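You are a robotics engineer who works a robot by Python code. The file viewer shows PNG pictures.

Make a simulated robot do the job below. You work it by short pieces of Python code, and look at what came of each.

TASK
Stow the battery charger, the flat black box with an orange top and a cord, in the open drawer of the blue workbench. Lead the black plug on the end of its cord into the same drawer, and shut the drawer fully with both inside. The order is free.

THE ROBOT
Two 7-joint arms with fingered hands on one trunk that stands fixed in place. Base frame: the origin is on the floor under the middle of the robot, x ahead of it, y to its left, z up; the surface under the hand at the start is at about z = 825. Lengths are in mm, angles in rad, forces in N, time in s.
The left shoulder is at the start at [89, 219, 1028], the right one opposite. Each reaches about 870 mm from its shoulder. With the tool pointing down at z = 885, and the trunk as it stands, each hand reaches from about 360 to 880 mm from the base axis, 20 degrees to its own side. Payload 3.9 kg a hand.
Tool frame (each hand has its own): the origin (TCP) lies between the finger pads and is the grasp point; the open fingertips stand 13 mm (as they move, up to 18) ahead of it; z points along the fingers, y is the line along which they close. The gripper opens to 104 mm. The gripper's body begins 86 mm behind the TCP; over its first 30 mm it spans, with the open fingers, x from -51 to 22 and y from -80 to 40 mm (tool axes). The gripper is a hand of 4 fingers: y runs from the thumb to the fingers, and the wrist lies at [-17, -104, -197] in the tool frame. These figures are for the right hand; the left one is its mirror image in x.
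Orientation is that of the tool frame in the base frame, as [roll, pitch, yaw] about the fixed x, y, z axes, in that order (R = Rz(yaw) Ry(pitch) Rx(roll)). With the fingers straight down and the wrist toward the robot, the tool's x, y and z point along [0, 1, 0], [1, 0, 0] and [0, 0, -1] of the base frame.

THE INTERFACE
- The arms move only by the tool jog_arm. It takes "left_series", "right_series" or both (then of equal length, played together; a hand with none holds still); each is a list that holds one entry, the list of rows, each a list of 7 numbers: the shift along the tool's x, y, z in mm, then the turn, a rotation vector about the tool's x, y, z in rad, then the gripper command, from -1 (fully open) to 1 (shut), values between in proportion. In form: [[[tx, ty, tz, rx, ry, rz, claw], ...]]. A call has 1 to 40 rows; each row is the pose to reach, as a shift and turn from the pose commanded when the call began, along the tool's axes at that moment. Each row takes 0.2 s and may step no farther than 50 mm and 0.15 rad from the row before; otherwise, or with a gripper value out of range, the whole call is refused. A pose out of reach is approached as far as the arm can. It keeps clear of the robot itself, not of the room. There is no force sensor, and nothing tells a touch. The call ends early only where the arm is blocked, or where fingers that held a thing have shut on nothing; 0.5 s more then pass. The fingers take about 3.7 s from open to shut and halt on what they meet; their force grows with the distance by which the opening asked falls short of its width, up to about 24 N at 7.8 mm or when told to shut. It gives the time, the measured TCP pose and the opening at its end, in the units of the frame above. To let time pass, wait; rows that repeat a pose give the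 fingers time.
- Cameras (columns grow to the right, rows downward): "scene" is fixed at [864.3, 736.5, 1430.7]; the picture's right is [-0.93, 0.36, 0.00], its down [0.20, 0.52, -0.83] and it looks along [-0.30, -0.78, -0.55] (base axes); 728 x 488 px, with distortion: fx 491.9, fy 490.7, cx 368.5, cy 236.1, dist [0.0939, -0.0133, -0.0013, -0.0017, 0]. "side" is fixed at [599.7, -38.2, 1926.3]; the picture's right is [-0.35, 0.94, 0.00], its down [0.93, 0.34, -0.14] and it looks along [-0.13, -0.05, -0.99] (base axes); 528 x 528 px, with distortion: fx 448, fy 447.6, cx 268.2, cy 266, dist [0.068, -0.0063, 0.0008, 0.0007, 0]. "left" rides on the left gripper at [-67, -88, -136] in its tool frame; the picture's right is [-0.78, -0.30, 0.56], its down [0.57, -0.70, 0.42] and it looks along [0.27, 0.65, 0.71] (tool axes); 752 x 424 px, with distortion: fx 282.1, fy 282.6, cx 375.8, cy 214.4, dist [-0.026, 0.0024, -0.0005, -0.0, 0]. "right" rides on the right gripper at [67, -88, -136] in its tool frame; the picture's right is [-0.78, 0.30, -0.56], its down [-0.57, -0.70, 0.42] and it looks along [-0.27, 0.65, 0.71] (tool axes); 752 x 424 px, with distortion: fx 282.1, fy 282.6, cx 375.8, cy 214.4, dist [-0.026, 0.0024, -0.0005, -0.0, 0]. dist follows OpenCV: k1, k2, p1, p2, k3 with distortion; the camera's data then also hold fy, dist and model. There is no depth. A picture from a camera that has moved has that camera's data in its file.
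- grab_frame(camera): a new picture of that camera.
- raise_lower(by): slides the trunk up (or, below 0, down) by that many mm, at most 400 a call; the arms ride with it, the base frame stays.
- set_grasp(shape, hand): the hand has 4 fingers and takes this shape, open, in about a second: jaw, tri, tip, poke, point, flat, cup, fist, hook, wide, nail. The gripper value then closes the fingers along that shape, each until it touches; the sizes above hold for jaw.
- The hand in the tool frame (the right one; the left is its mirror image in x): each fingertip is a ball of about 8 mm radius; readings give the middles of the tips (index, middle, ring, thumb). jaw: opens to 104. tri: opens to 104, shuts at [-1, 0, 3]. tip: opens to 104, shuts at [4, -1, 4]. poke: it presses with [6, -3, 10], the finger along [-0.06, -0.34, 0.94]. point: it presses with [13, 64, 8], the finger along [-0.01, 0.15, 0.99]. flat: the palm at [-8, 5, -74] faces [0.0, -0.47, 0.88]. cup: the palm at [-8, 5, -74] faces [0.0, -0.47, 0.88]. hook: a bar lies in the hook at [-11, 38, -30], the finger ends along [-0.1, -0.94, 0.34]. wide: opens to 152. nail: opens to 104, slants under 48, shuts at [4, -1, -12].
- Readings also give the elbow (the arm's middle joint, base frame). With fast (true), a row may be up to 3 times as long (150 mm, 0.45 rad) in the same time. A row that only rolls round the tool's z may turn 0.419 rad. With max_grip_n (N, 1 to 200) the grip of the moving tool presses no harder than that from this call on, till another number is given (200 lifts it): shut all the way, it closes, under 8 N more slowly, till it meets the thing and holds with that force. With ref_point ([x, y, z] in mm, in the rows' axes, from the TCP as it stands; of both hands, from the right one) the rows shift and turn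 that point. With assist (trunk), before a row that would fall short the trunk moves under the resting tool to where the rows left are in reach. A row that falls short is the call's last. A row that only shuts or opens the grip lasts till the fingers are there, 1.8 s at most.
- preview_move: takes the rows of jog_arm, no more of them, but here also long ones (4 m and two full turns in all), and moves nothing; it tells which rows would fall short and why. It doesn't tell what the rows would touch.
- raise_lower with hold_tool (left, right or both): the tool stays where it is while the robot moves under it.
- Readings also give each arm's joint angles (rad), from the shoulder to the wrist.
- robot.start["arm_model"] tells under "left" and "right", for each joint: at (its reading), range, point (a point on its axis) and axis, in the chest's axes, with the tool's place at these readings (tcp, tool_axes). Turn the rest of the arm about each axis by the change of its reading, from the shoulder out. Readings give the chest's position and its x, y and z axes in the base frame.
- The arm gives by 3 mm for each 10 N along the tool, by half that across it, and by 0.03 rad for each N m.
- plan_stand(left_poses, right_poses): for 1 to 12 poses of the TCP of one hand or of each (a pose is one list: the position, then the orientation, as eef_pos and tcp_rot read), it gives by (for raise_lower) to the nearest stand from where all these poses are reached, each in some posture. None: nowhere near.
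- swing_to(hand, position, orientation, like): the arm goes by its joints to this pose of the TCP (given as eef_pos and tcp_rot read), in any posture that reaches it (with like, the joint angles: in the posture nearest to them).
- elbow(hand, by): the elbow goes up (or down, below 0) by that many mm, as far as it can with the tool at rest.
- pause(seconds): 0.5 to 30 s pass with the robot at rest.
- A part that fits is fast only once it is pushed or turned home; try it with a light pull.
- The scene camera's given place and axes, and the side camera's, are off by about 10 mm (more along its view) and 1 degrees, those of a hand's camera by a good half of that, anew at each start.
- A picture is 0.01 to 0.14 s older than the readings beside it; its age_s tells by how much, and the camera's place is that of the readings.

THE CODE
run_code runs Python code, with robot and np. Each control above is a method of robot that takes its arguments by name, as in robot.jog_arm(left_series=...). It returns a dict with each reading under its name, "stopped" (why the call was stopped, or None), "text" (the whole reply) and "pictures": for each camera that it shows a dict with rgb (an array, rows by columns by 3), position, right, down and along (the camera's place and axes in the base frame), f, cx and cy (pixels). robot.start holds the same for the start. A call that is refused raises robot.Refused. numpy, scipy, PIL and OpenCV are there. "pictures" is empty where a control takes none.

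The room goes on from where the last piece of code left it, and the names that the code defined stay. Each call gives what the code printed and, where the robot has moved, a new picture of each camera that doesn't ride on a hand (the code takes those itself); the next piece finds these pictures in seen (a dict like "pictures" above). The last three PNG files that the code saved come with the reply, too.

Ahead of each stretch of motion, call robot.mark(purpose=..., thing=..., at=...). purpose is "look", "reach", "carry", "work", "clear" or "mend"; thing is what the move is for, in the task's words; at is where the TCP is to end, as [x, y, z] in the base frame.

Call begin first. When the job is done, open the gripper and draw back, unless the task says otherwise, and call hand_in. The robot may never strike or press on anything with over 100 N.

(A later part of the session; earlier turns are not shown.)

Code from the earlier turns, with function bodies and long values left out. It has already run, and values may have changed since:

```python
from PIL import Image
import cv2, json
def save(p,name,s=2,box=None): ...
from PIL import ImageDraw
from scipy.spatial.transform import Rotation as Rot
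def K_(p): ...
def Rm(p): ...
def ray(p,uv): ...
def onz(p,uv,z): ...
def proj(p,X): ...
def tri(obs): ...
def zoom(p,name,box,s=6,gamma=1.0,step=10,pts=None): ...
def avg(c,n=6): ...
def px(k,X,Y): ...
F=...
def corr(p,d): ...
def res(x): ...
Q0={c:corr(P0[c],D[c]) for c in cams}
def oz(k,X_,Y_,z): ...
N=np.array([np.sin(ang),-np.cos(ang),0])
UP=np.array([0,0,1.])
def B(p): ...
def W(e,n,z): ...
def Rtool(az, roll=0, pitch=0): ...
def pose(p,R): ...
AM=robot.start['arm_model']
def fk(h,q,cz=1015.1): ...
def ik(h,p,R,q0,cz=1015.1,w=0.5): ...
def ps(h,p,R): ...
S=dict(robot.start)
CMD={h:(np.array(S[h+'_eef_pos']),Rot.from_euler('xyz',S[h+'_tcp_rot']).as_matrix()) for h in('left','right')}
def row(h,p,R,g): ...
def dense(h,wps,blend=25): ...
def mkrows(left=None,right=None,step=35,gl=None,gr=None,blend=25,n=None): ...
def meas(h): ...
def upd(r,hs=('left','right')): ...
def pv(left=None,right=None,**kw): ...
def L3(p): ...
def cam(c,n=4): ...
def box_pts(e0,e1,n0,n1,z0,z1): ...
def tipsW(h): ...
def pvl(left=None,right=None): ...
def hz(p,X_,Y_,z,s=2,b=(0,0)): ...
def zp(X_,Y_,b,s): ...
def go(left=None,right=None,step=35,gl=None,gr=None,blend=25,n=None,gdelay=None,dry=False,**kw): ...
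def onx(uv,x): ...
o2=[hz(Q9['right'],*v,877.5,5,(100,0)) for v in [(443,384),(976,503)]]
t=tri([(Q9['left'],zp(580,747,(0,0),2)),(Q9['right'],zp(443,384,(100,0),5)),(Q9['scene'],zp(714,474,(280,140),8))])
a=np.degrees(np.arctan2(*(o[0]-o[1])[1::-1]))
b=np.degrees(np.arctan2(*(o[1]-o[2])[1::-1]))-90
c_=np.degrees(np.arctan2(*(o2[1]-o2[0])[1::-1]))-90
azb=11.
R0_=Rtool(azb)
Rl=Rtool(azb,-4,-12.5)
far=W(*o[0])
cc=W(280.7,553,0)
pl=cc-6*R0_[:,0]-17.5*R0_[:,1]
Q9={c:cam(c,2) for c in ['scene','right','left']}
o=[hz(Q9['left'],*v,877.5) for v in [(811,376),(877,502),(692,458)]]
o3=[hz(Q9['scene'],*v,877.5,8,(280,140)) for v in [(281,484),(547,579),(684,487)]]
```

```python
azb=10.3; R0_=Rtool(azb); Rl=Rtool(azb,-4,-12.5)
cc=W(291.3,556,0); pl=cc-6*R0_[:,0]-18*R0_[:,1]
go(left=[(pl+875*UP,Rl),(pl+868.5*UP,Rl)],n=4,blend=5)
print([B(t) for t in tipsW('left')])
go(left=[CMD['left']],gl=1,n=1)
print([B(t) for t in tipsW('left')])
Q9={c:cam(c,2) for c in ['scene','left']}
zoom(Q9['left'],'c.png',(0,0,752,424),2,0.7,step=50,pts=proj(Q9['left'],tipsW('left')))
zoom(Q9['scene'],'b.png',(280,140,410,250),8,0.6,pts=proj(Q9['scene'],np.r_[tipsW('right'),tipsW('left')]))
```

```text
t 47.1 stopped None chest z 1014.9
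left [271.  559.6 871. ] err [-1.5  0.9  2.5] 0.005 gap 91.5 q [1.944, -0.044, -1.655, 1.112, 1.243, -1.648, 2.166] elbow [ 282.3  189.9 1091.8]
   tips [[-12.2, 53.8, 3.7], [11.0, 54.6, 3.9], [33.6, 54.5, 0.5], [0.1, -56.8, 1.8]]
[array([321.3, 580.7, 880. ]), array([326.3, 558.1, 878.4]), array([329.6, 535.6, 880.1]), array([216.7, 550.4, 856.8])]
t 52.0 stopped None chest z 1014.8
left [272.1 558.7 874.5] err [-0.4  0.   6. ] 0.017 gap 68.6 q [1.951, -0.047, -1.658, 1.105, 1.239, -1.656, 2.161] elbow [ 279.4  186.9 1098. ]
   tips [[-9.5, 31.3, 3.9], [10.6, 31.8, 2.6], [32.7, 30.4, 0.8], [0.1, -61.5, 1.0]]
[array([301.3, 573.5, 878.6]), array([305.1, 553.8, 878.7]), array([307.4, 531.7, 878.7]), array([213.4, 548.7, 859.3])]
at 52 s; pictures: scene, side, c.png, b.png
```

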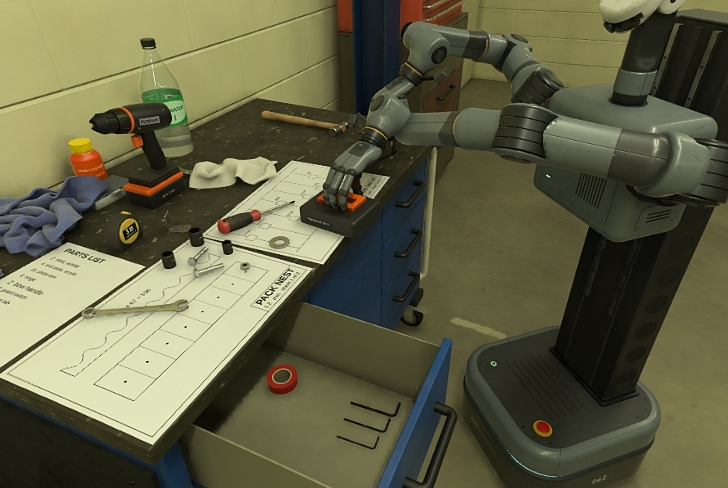

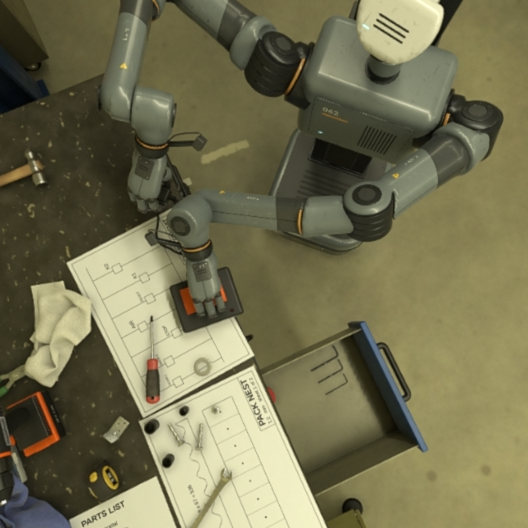

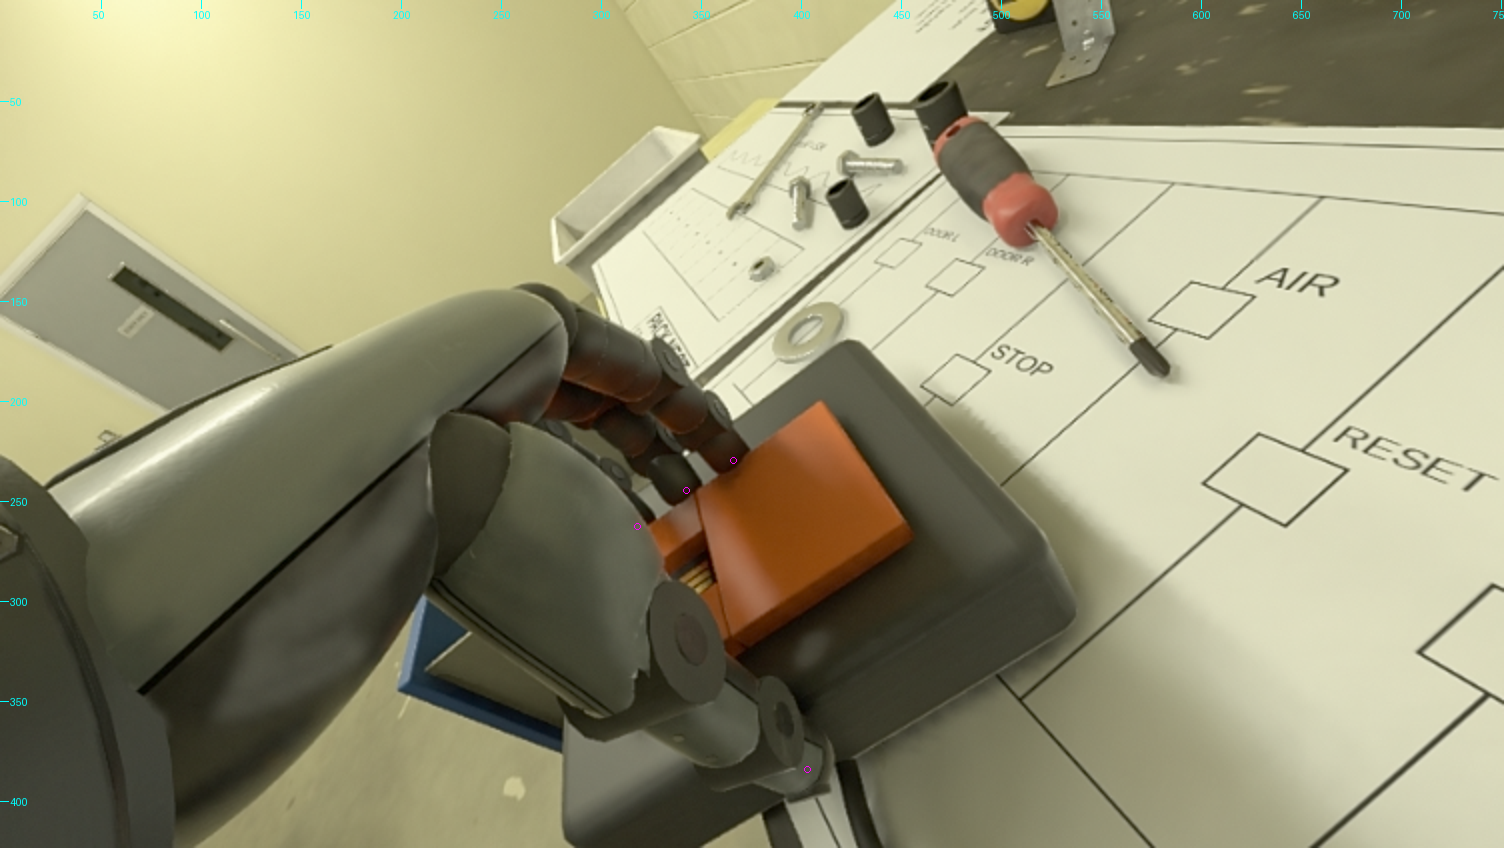

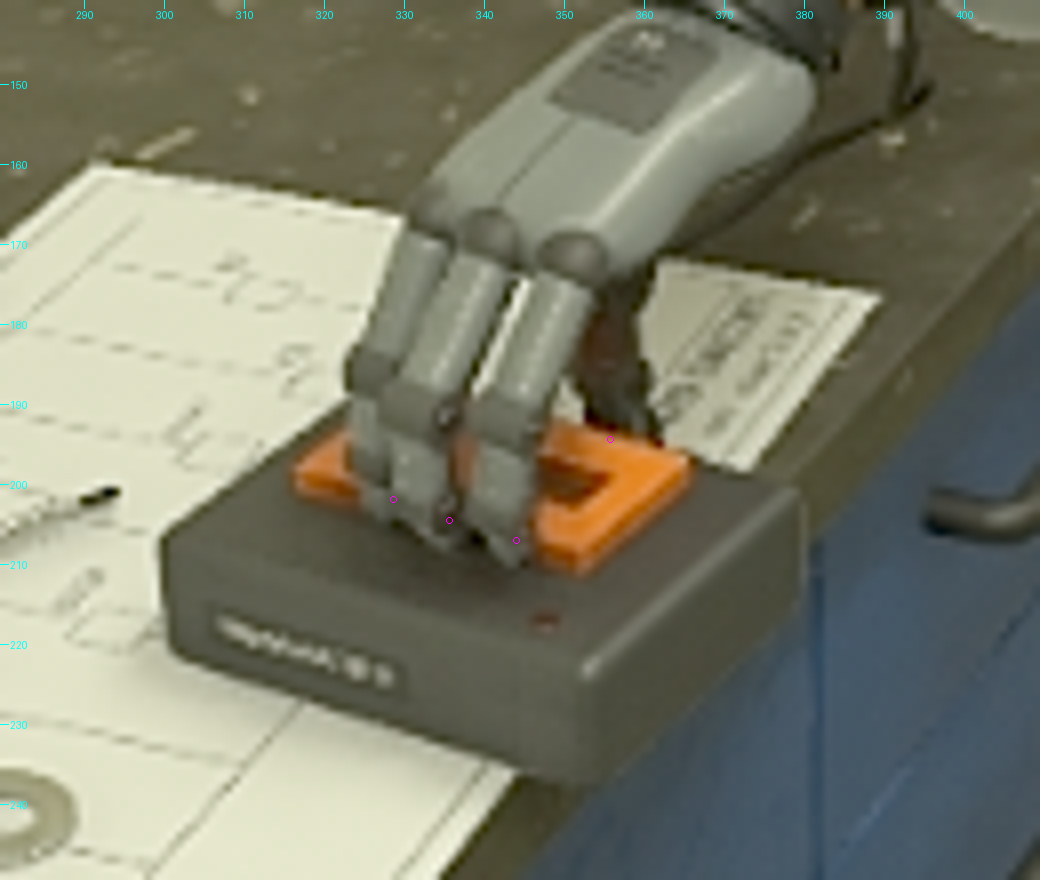

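```python
robot.mark(purpose='carry',thing='battery charger and its plug',at=L3(W(708,376,642)))
go(left=[(pl+888*UP,Rl)],n=5)
print([B(t) for t in tipsW('left')])
Q10={c:cam(c,1) for c in ['scene','left']}
zoom(Q10['left'],'c.png',(0,0,752,424),2,0.7,step=50,pts=proj(Q10['left'],tipsW('left')))
zoom(Q10['scene'],'b.png',(280,140,410,250),8,0.6,pts=proj(Q10['scene'],np.r_[tipsW('right'),tipsW('left')]))
```

```text
t 54.0 stopped None chest z 1015.4
left [272.4 558.3 888.1] err [-0.1 -0.4  0.1] 0.009 gap 67.4 q [1.963, -0.024, -1.625, 1.121, 1.25, -1.669, 2.147] elbow [ 283.7  188.6 1101.6]
   tips [[-9.5, 31.3, 3.9], [10.7, 30.9, 3.9], [32.7, 30.4, 0.8], [0.1, -61.5, 1.0]]
[array([301.6, 573.2, 891.5]), array([304.9, 553.3, 890.1]), array([307.8, 531.3, 891.6]), array([213.4, 548.1, 874.2])]
at 54 s; pictures: scene, side, c.png, b.png
```

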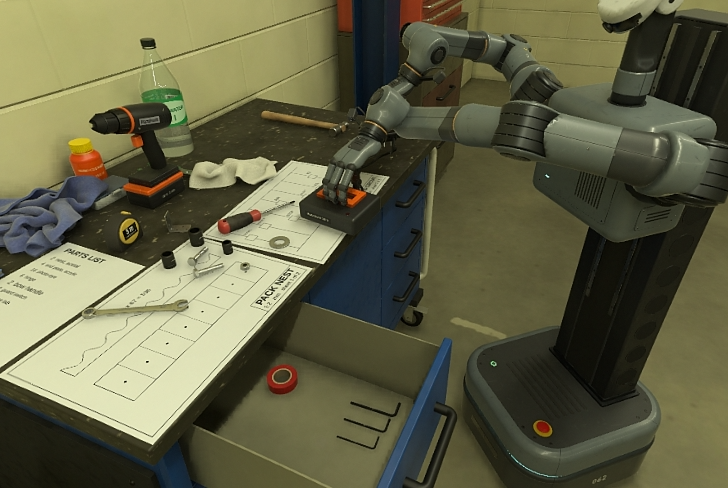

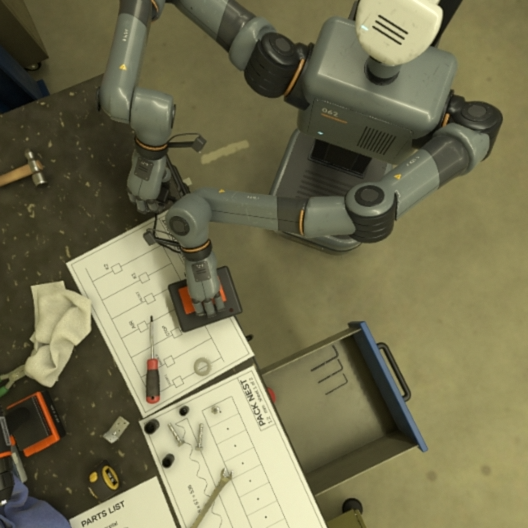

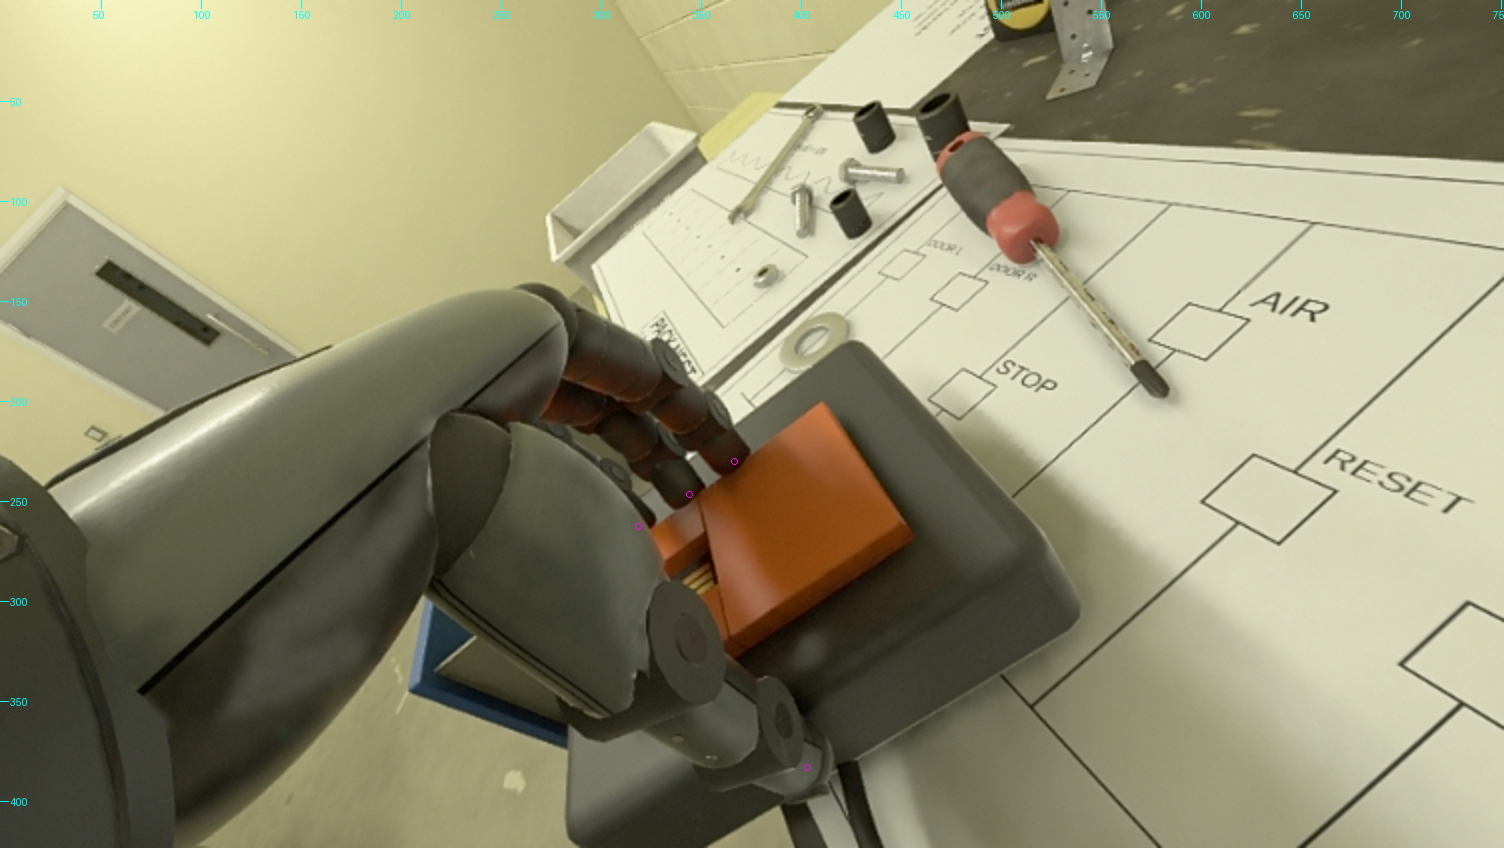

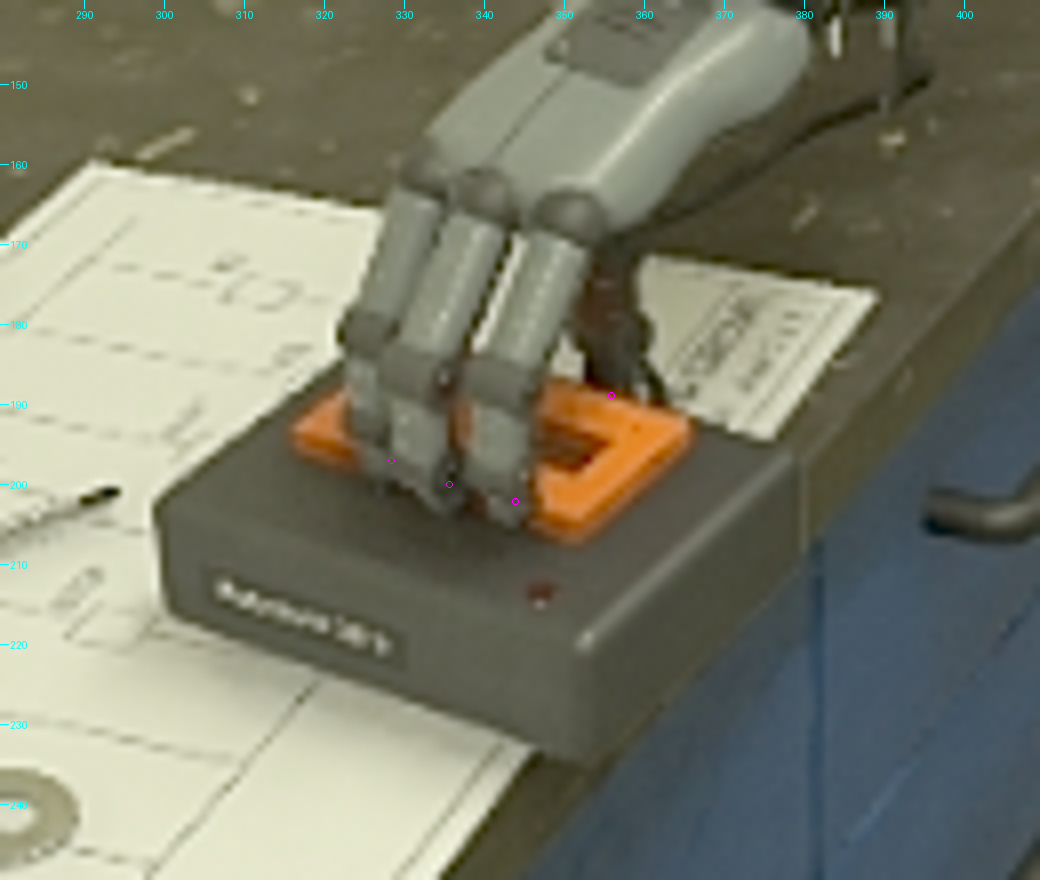

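```python
import time
def gray(p): return cv2.cvtColor(np.asarray(p['rgb']).astype('uint8'),cv2.COLOR_RGB2GRAY)
def orange(p):
    a=np.asarray(p['rgb'],float); m=((a[...,0]-a[...,1])>0.42*a[...,0])&(a[...,0]>60); m[:,:376]=0; m[:190]=0; m[:,470:]=0; m[340:]=0
    ys,xs=np.nonzero(m); return round(xs.mean(),2),round(ys.mean(),2),len(xs)
print(orange(Q9['left']),orange(Q10['left']))
for i in range(4):
    time.sleep(0.4); p=cam('left',1); print(orange(p))
Q10['left']=p; Q10['side']=cam('side',2)
zoom(Q10['side'],'c.png',(150,250,270,350),9,0.6)
o=[hz(Q9['left'],*v,877.5) for v in [(822,400),(914,533),(697,489)]]; print(o)
o3=[hz(Q9['scene'],*v,877.5,8,(280,140)) for v in [(291,474),(580,555),(694,460)]]; print(o3)
print(np.degrees(np.arctan2(*(o[0]-o[1])[1::-1])),np.degrees(np.arctan2(*(o[0]-o[2])[1::-1]))-90,np.degrees(np.arctan2(*(o3[0]-o3[1])[1::-1]))-90)
```

```text
(np.float64(406.15), np.float64(254.4), 5123) (np.float64(405.91), np.float64(254.71), 5039)
(np.float64(406.21), np.float64(255.05), 5109)
(np.float64(405.98), np.float64(254.74), 5046)
(np.float64(406.15), np.float64(254.99), 5092)
(np.float64(405.66), np.float64(254.43), 4977)
[array([297.2, 609.3, 877.5]), array([233.6, 603.3, 877.5]), array([303.4, 557.2, 877.5])]
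[array([298.4, 607.9, 877.5]), array([305.2, 513.2, 877.5]), array([243.8, 507.1, 877.5])]
5.389311759973409 6.7863927530854085 4.1071145200410655
at 54 s; pictures: c.png
```

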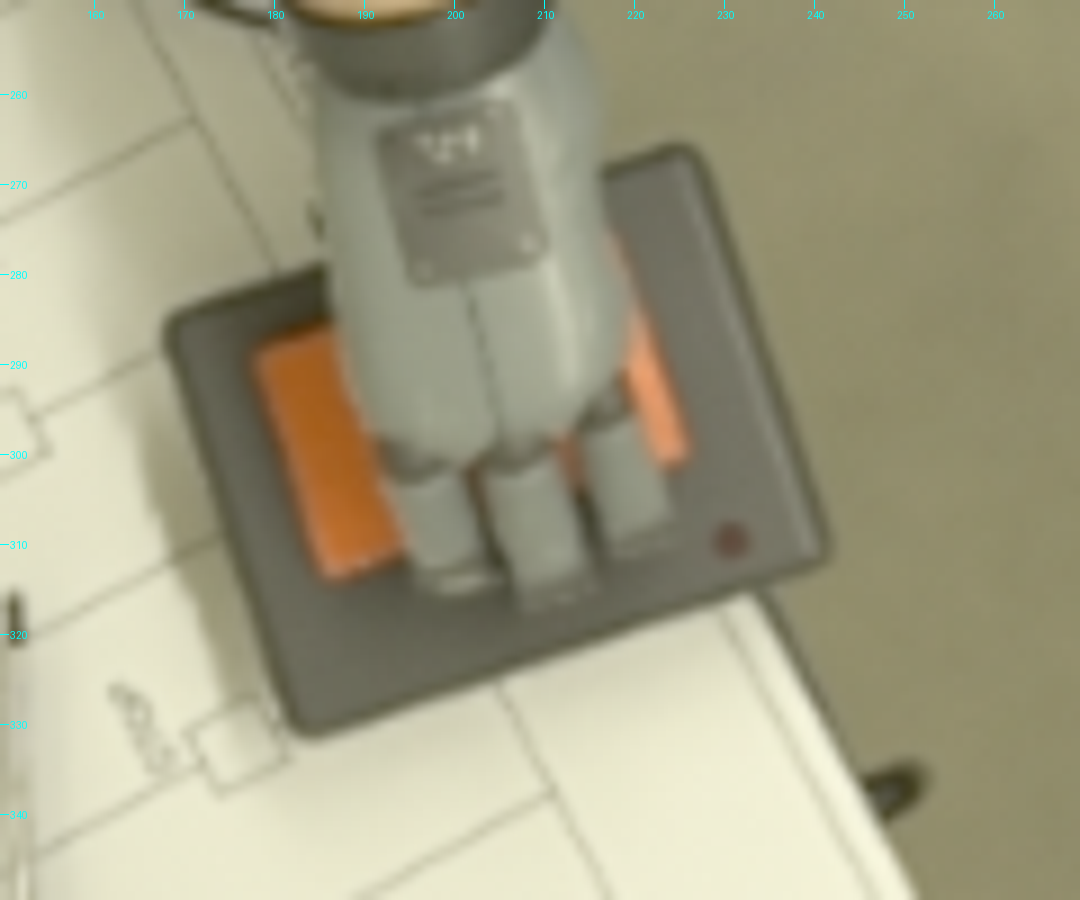

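```python
cs=np.array([onz(Q10['side'],zp(*v,(150,250),9),880) for v in [(158,318),(697,137),(838,560),(298,747)]]); print(B(cs.mean(0)),[np.degrees(np.arctan2(*B(cs[b]-cs[a])[1::-1])).round(1) for a,b in((0,3),(1,2),(1,0),(2,3))])
pm,Rm_=meas('left'); Rb=np.c_[Rtool(5.5)[:,1],-Rtool(5.5)[:,0],UP]; cb=cs.mean(0)+2*N; cb[2]=826.5+14
BOXT=np.array([Rm_.T@(cb+Rb@[a,b,c]-pm) for a in(-58.5,58.5) for b in(-71.5,71.5) for c in(0,43)])
def boxW(): p,R=meas('left'); return p+BOXT@R.T
def RL(az): return Rtool(az,-4,-12.5)
kw=dict(left=[(W(330,552,905),RL(11)),(W(480,535,910),RL(12)),(W(610,480,910),RL(9)),(W(718,385,895),RL(4.8))],
        right=[(W(70,520,975),Rtool(55)),(W(190,465,985),Rtool(57)),(W(320,440,985),Rtool(57)),(W(420,425,975),Rtool(55))],step=24,blend=50)
if go(**kw,dry=True):
    go(**kw)
    Q11={c:cam(c,3) for c in ['scene','left','right','side']}
    print(orange(Q11['left']))
    zoom(Q11['right'],'a.png',(0,0,752,424),2,0.7,step=50)
    zoom(Q11['left'],'c.png',(0,0,752,424),2,0.7,step=50,pts=proj(Q11['left'],boxW()))
    zoom(Q11['scene'],'b.png',(200,120,520,488),3,0.6,step=20,pts=proj(Q11['scene'],boxW()))
```

```text
[280.4 556.  880. ] [np.float64(5.5), np.float64(6.2), np.float64(96.2), np.float64(96.1)]
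27 rows: every row is in reach
t 60.4 stopped None chest z 1014.2
left [717.4 385.2 896.8] err [-0.6  0.2  1.8] 0.002 gap 67.0 q [1.731, 0.888, -1.803, 1.356, 1.044, -1.204, 1.761] elbow [ 483.8    8.8 1108.4]
   tips [[-9.5, 31.3, 3.9], [10.7, 30.9, 3.9], [32.7, 30.4, 0.8], [-0.6, -60.7, -0.5]]
right [419.5 425.  976. ] err [-0.5  0.   1. ] 0.001 gap 25.4 q [2.039, 0.85, -1.602, 1.473, -1.625, 1.323, -1.906] elbow [  14.7  438.4 1192.9]
   tips [[9.1, 19.6, 3.7], [-11.1, 22.0, 3.4], [-30.2, 15.1, -0.3], [0.2, -25.8, 3.5]]
(np.float64(406.32), np.float64(255.44), 5039)
at 60 s; pictures: scene, side, a.png, c.png, b.png
```

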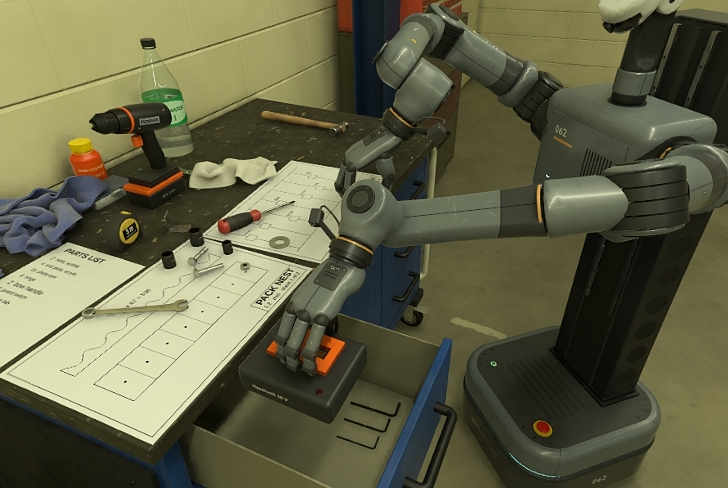

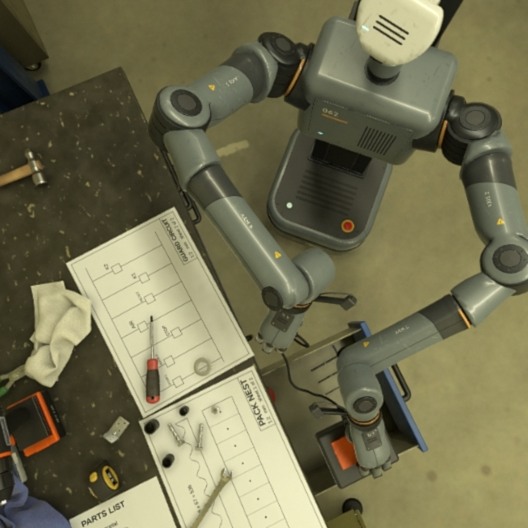

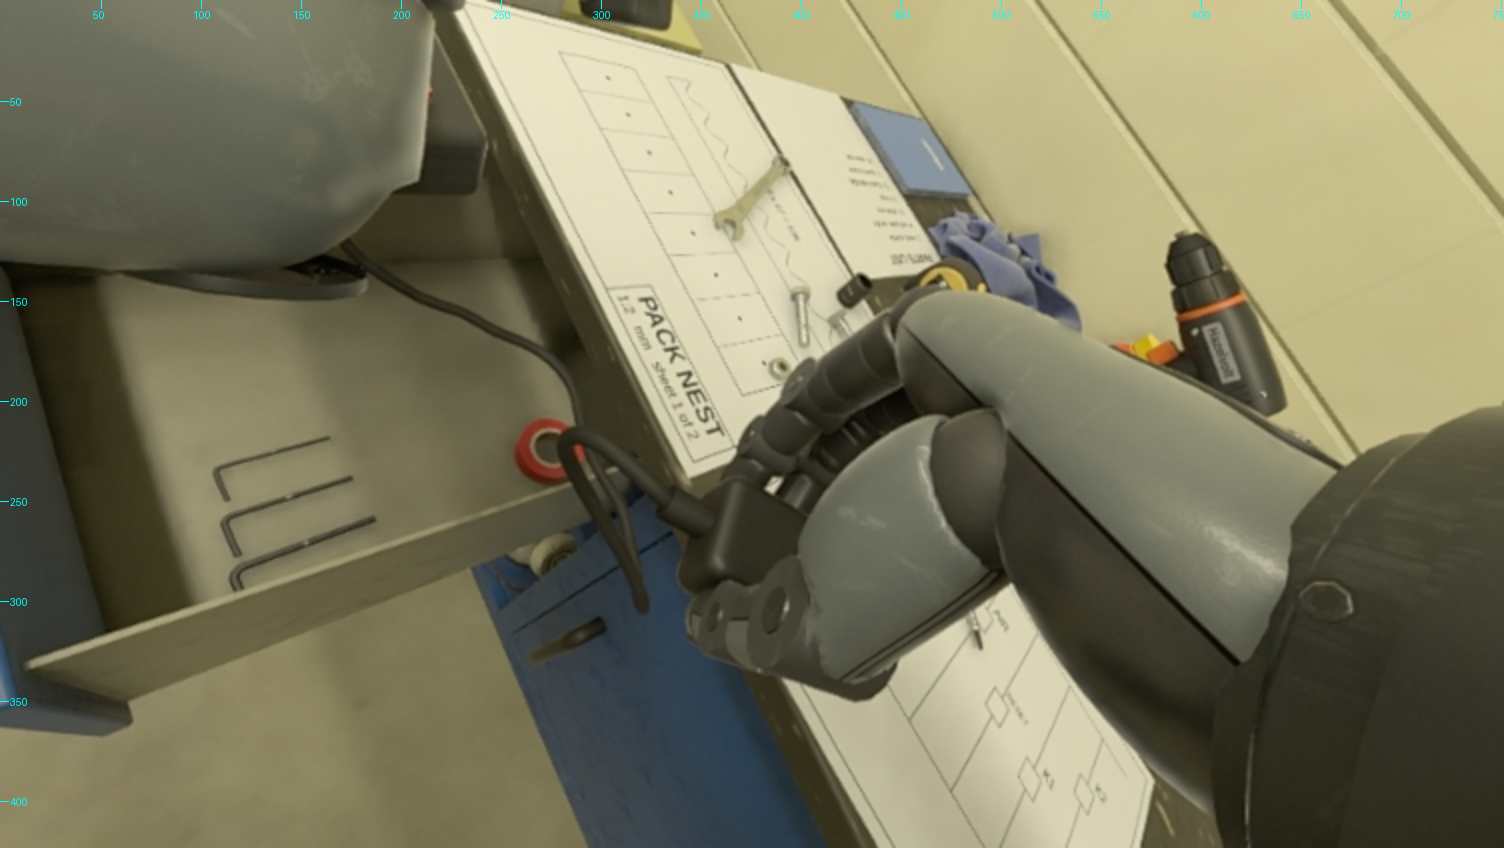

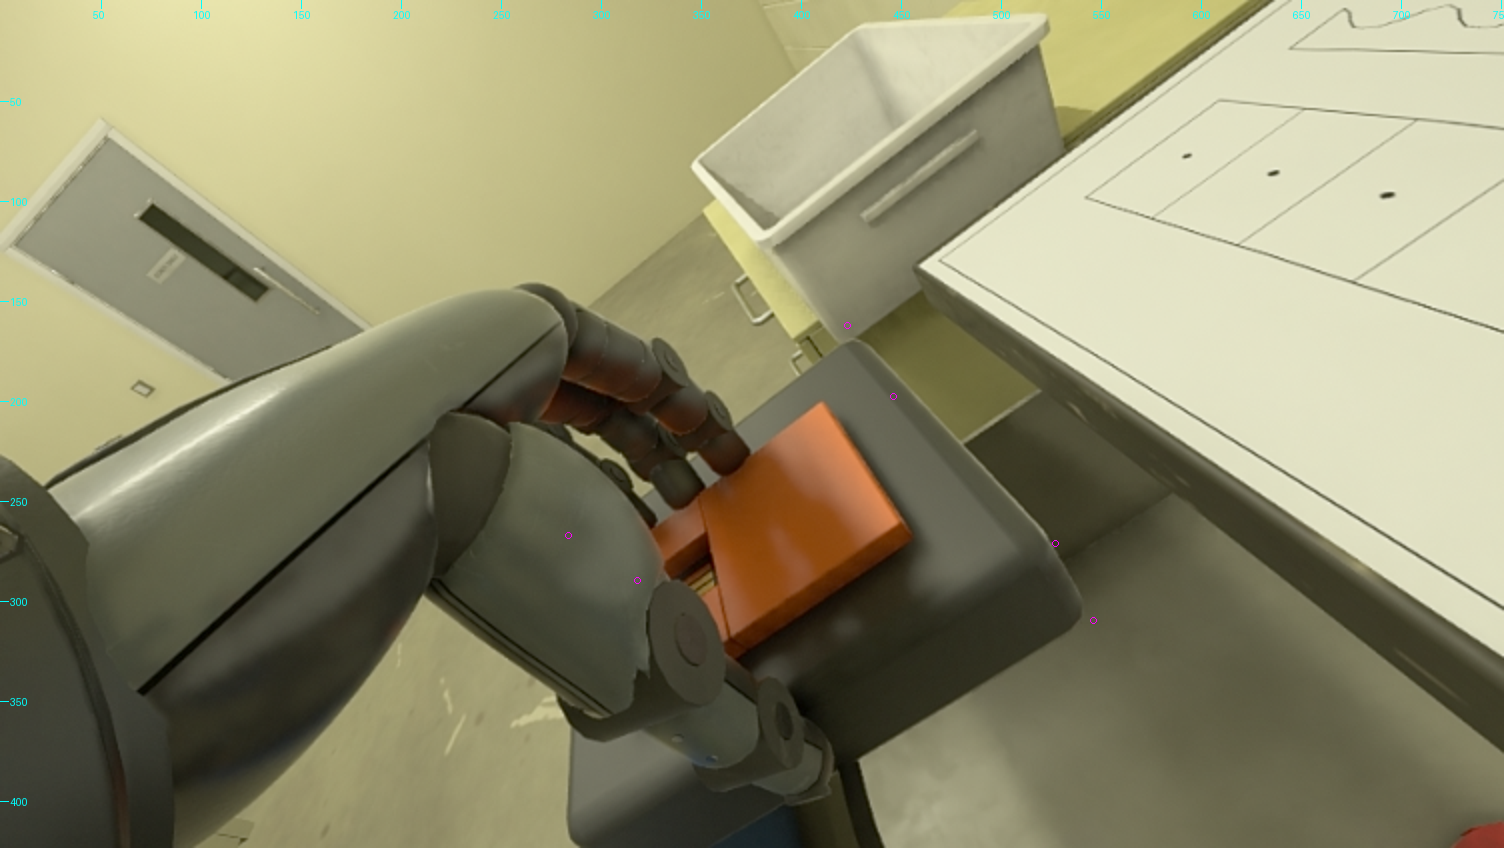

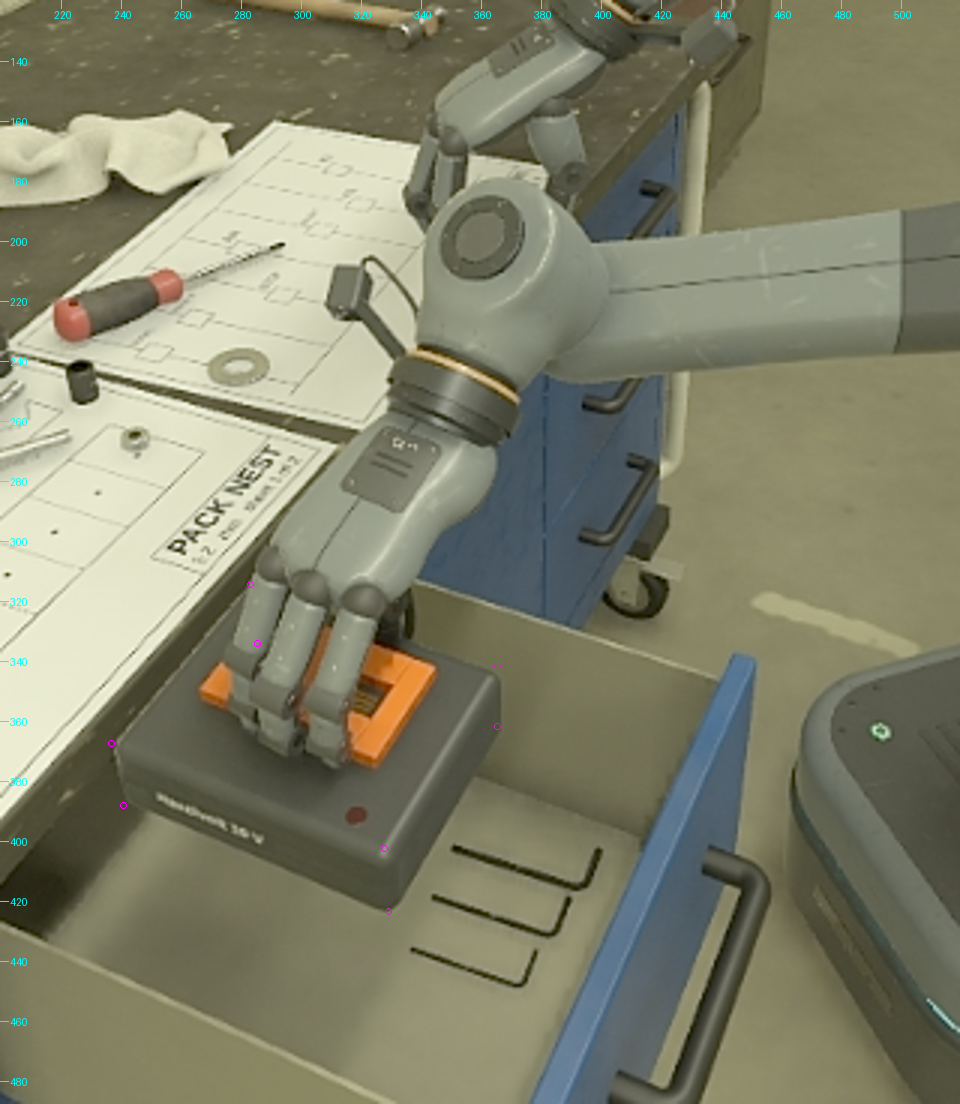

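```python
for nm,v in [('k1',(376,519)),('k2',(353,478)),('k3',(330,438)),('k3s',(228,500)),('k2s',(238,557))]:
    obs=[(Q11['right'],zp(*v,(0,0),2))]+[(Q0[px(k,*w)[0]],px(k,*w)[1]) for k,w in F[nm][1].items()]
    t=tri(obs); print(nm,B(t[0]),t[1],hz(Q11['right'],*v,598.8))
print([B(b) for b in boxW()])
print('bench edge from left',[hz(Q11['left'],*v,826.3) for v in [(922,263),(1200,452),(1500,655),(1387,195),(1273,173)]])
print('side wall top',[hz(Q11['left'],*v,763) for v in [(965,442),(1038,392)]], 'foot',[hz(Q11['left'],*v,597) for v in [(1065,557),(1170,497)]])
for z in (760,645):
    q,err=ik('left',W(720,385,z),RL(4.5),S['left_joint angles']); print(q,err,[B(x) for x in fk('left',q)[2][[3,5]]],'cam',B(W(720,385,z)+RL(4.5)@[-67,-88,-136]))
kw=dict(left=[(W(720,385,658),RL(4.5))],right=[(W(440,425,900),Rtool(55)),(W(475,425,868),Rtool(55))],step=24)
go(**kw,dry=True)
zoom(Q11['side'],'a.png',(240,280,440,500),5,0.7,step=20)
```

```text
k1 [570.8 392.  600.3] [1.8, 0.8, 1.2, 0.5] [572.6 391.  598.8]
k2 [609.2 387.6 600.1] [1.8, 0.1, 1.2, 0.6] [611.  386.6 598.8]
k3 [647.5 383.3 599.3] [2.1, 0.4, 1.0, 1.4] [649.2 381.8 598.8]
k3s [616.6 311.4 600.4] [1.9, 0.5, 0.8, 1.3] [618.8 310.2 598.8]
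k2s [573.7 306.6 600.9] [1.8, 0.6, 0.6, 1.2] [575.7 305.4 598.8]
[array([666.6, 313.1, 848.6]), array([666.4, 312.9, 891.6]), array([667.4, 456.1, 849.3]), array([667.2, 455.9, 892.3]), array([783.6, 312.5, 849.2]), array([783.4, 312.3, 892.2]), array([784.4, 455.5, 849.8]), array([784.2, 455.3, 892.8])]
bench edge from left [array([891.6, 521.2, 826.3]), array([703.4, 519.3, 826.3]), array([627.1, 519.4, 826.3]), array([745.2, 634.6, 826.3]), array([786.8, 634.1, 826.3])]
side wall top [array([816.9, 478.1, 763. ]), array([816.9, 524.9, 763. ])] foot [array([818.4, 500.5, 597. ]), array([814.3, 581.8, 597. ])]
[ 1.53   0.769 -1.882  1.256  0.88  -1.068  1.951] 0.0006686080549578714 [array([ 483.9,   27.6, 1045.9]), array([578.2, 345.1, 927.8])] cam [600.4 434.7 878.1]
[ 1.342  0.577 -1.946  0.989  0.788 -0.929  2.056] 0.0014497621629067955 [array([464. ,  54.4, 973.8]), array([578.2, 345.1, 812.8])] cam [600.4 434.7 763.1]
13 rows: every row is in reach
at 60 s; pictures: scene, side, a.png
```

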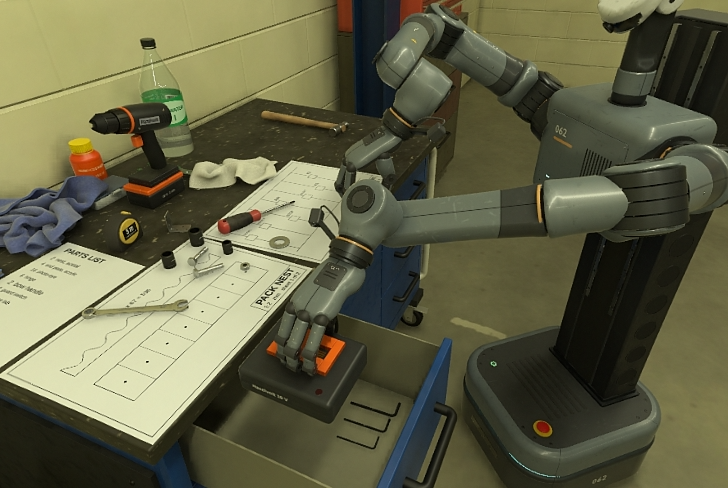

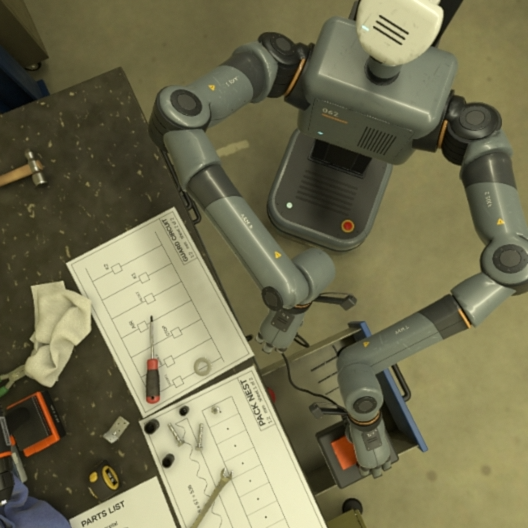

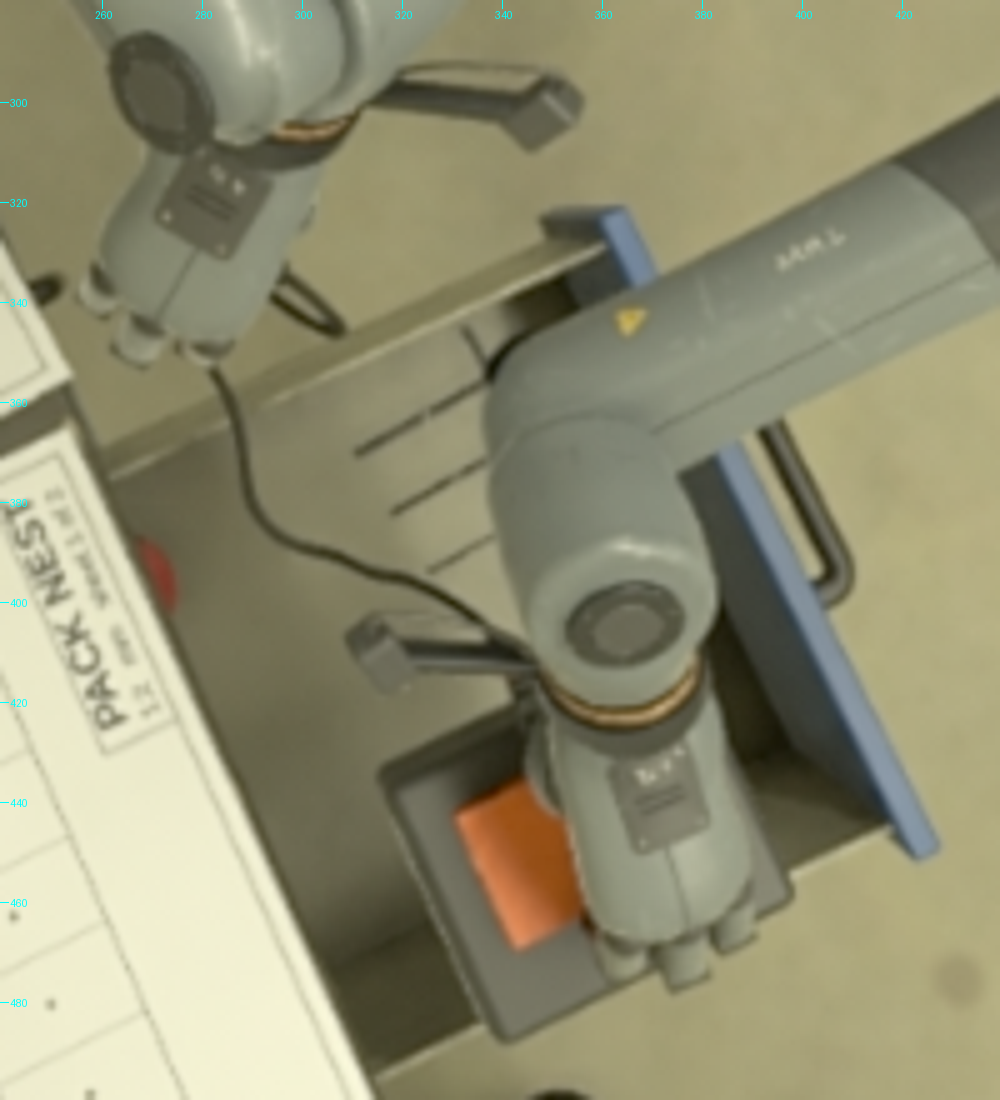

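```python
def axes(h,q):
    m=AM[h]; R=np.eye(3); out=[]
    for i in range(7):
        a=np.array(m['axis'][i]); a=a/np.linalg.norm(a); out.append(R@a); R=R@Rot.from_rotvec(a*(q[i]-m['at'][i])).as_matrix()
    return np.array(out)
def spheres(h,q,cz):
    p,R,pts=fk(h,q,cz); A=axes(h,q); w=pts[5]; f=(pts[4]-w); f/=np.linalg.norm(f); a6=A[5]*SG[h]; a7=R@[0,.602,.799]
    sp=[(w,36),(w+38*a7,33),(w+62*a7,31)]
    sp+=[(w+o*a6+s*f,r) for s,o,r in [(0,45,32),(40,42,31),(80,33,30),(130,20,30),(180,5,30),(230,0,40)]]
    sp+=[(p+R@[67*(1 if h=='right' else -1),-95,-145],22)]
    return sp
def drawsp(p,name,box,s,sps):
    zoom(p,name,box,s,0.7,step=20); im=Image.open(name); d=ImageDraw.Draw(im)
    for c,r in sps:
        v=c-p['position']; v/=np.linalg.norm(v); a=np.cross(v,[1,0,0]); a/=np.linalg.norm(a); b=np.cross(v,a)
        uv=proj(p,[c+r*(a*np.cos(t)+b*np.sin(t)) for t in np.linspace(0,2*np.pi,40)])
        d.line([tuple((x+.5-box[:2])*s) for x in uv],fill=(255,0,255))
    im.save(name)
print([B(axes(h,S[h+'_joint angles'])[5]*100) for h in('left','right')])
SG={'left':1 if axes('left',S['left_joint angles'])[5][2]<0 else -1,'right':1 if axes('right',S['right_joint angles'])[5][2]>0 else -1}
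sps=spheres('left',S['left_joint angles'],1014.2)+spheres('right',S['right_joint angles'],1014.2)
drawsp(Q11['side'],'a.png',(200,180,500,500),4,sps); drawsp(Q11['scene'],'b.png',(280,0,600,320),4,sps)
```

```text
[array([-62.6, -18.8, -75.7]), array([-16.2, -80.5, -57. ])]
at 60 s; pictures: a.png, b.png
```

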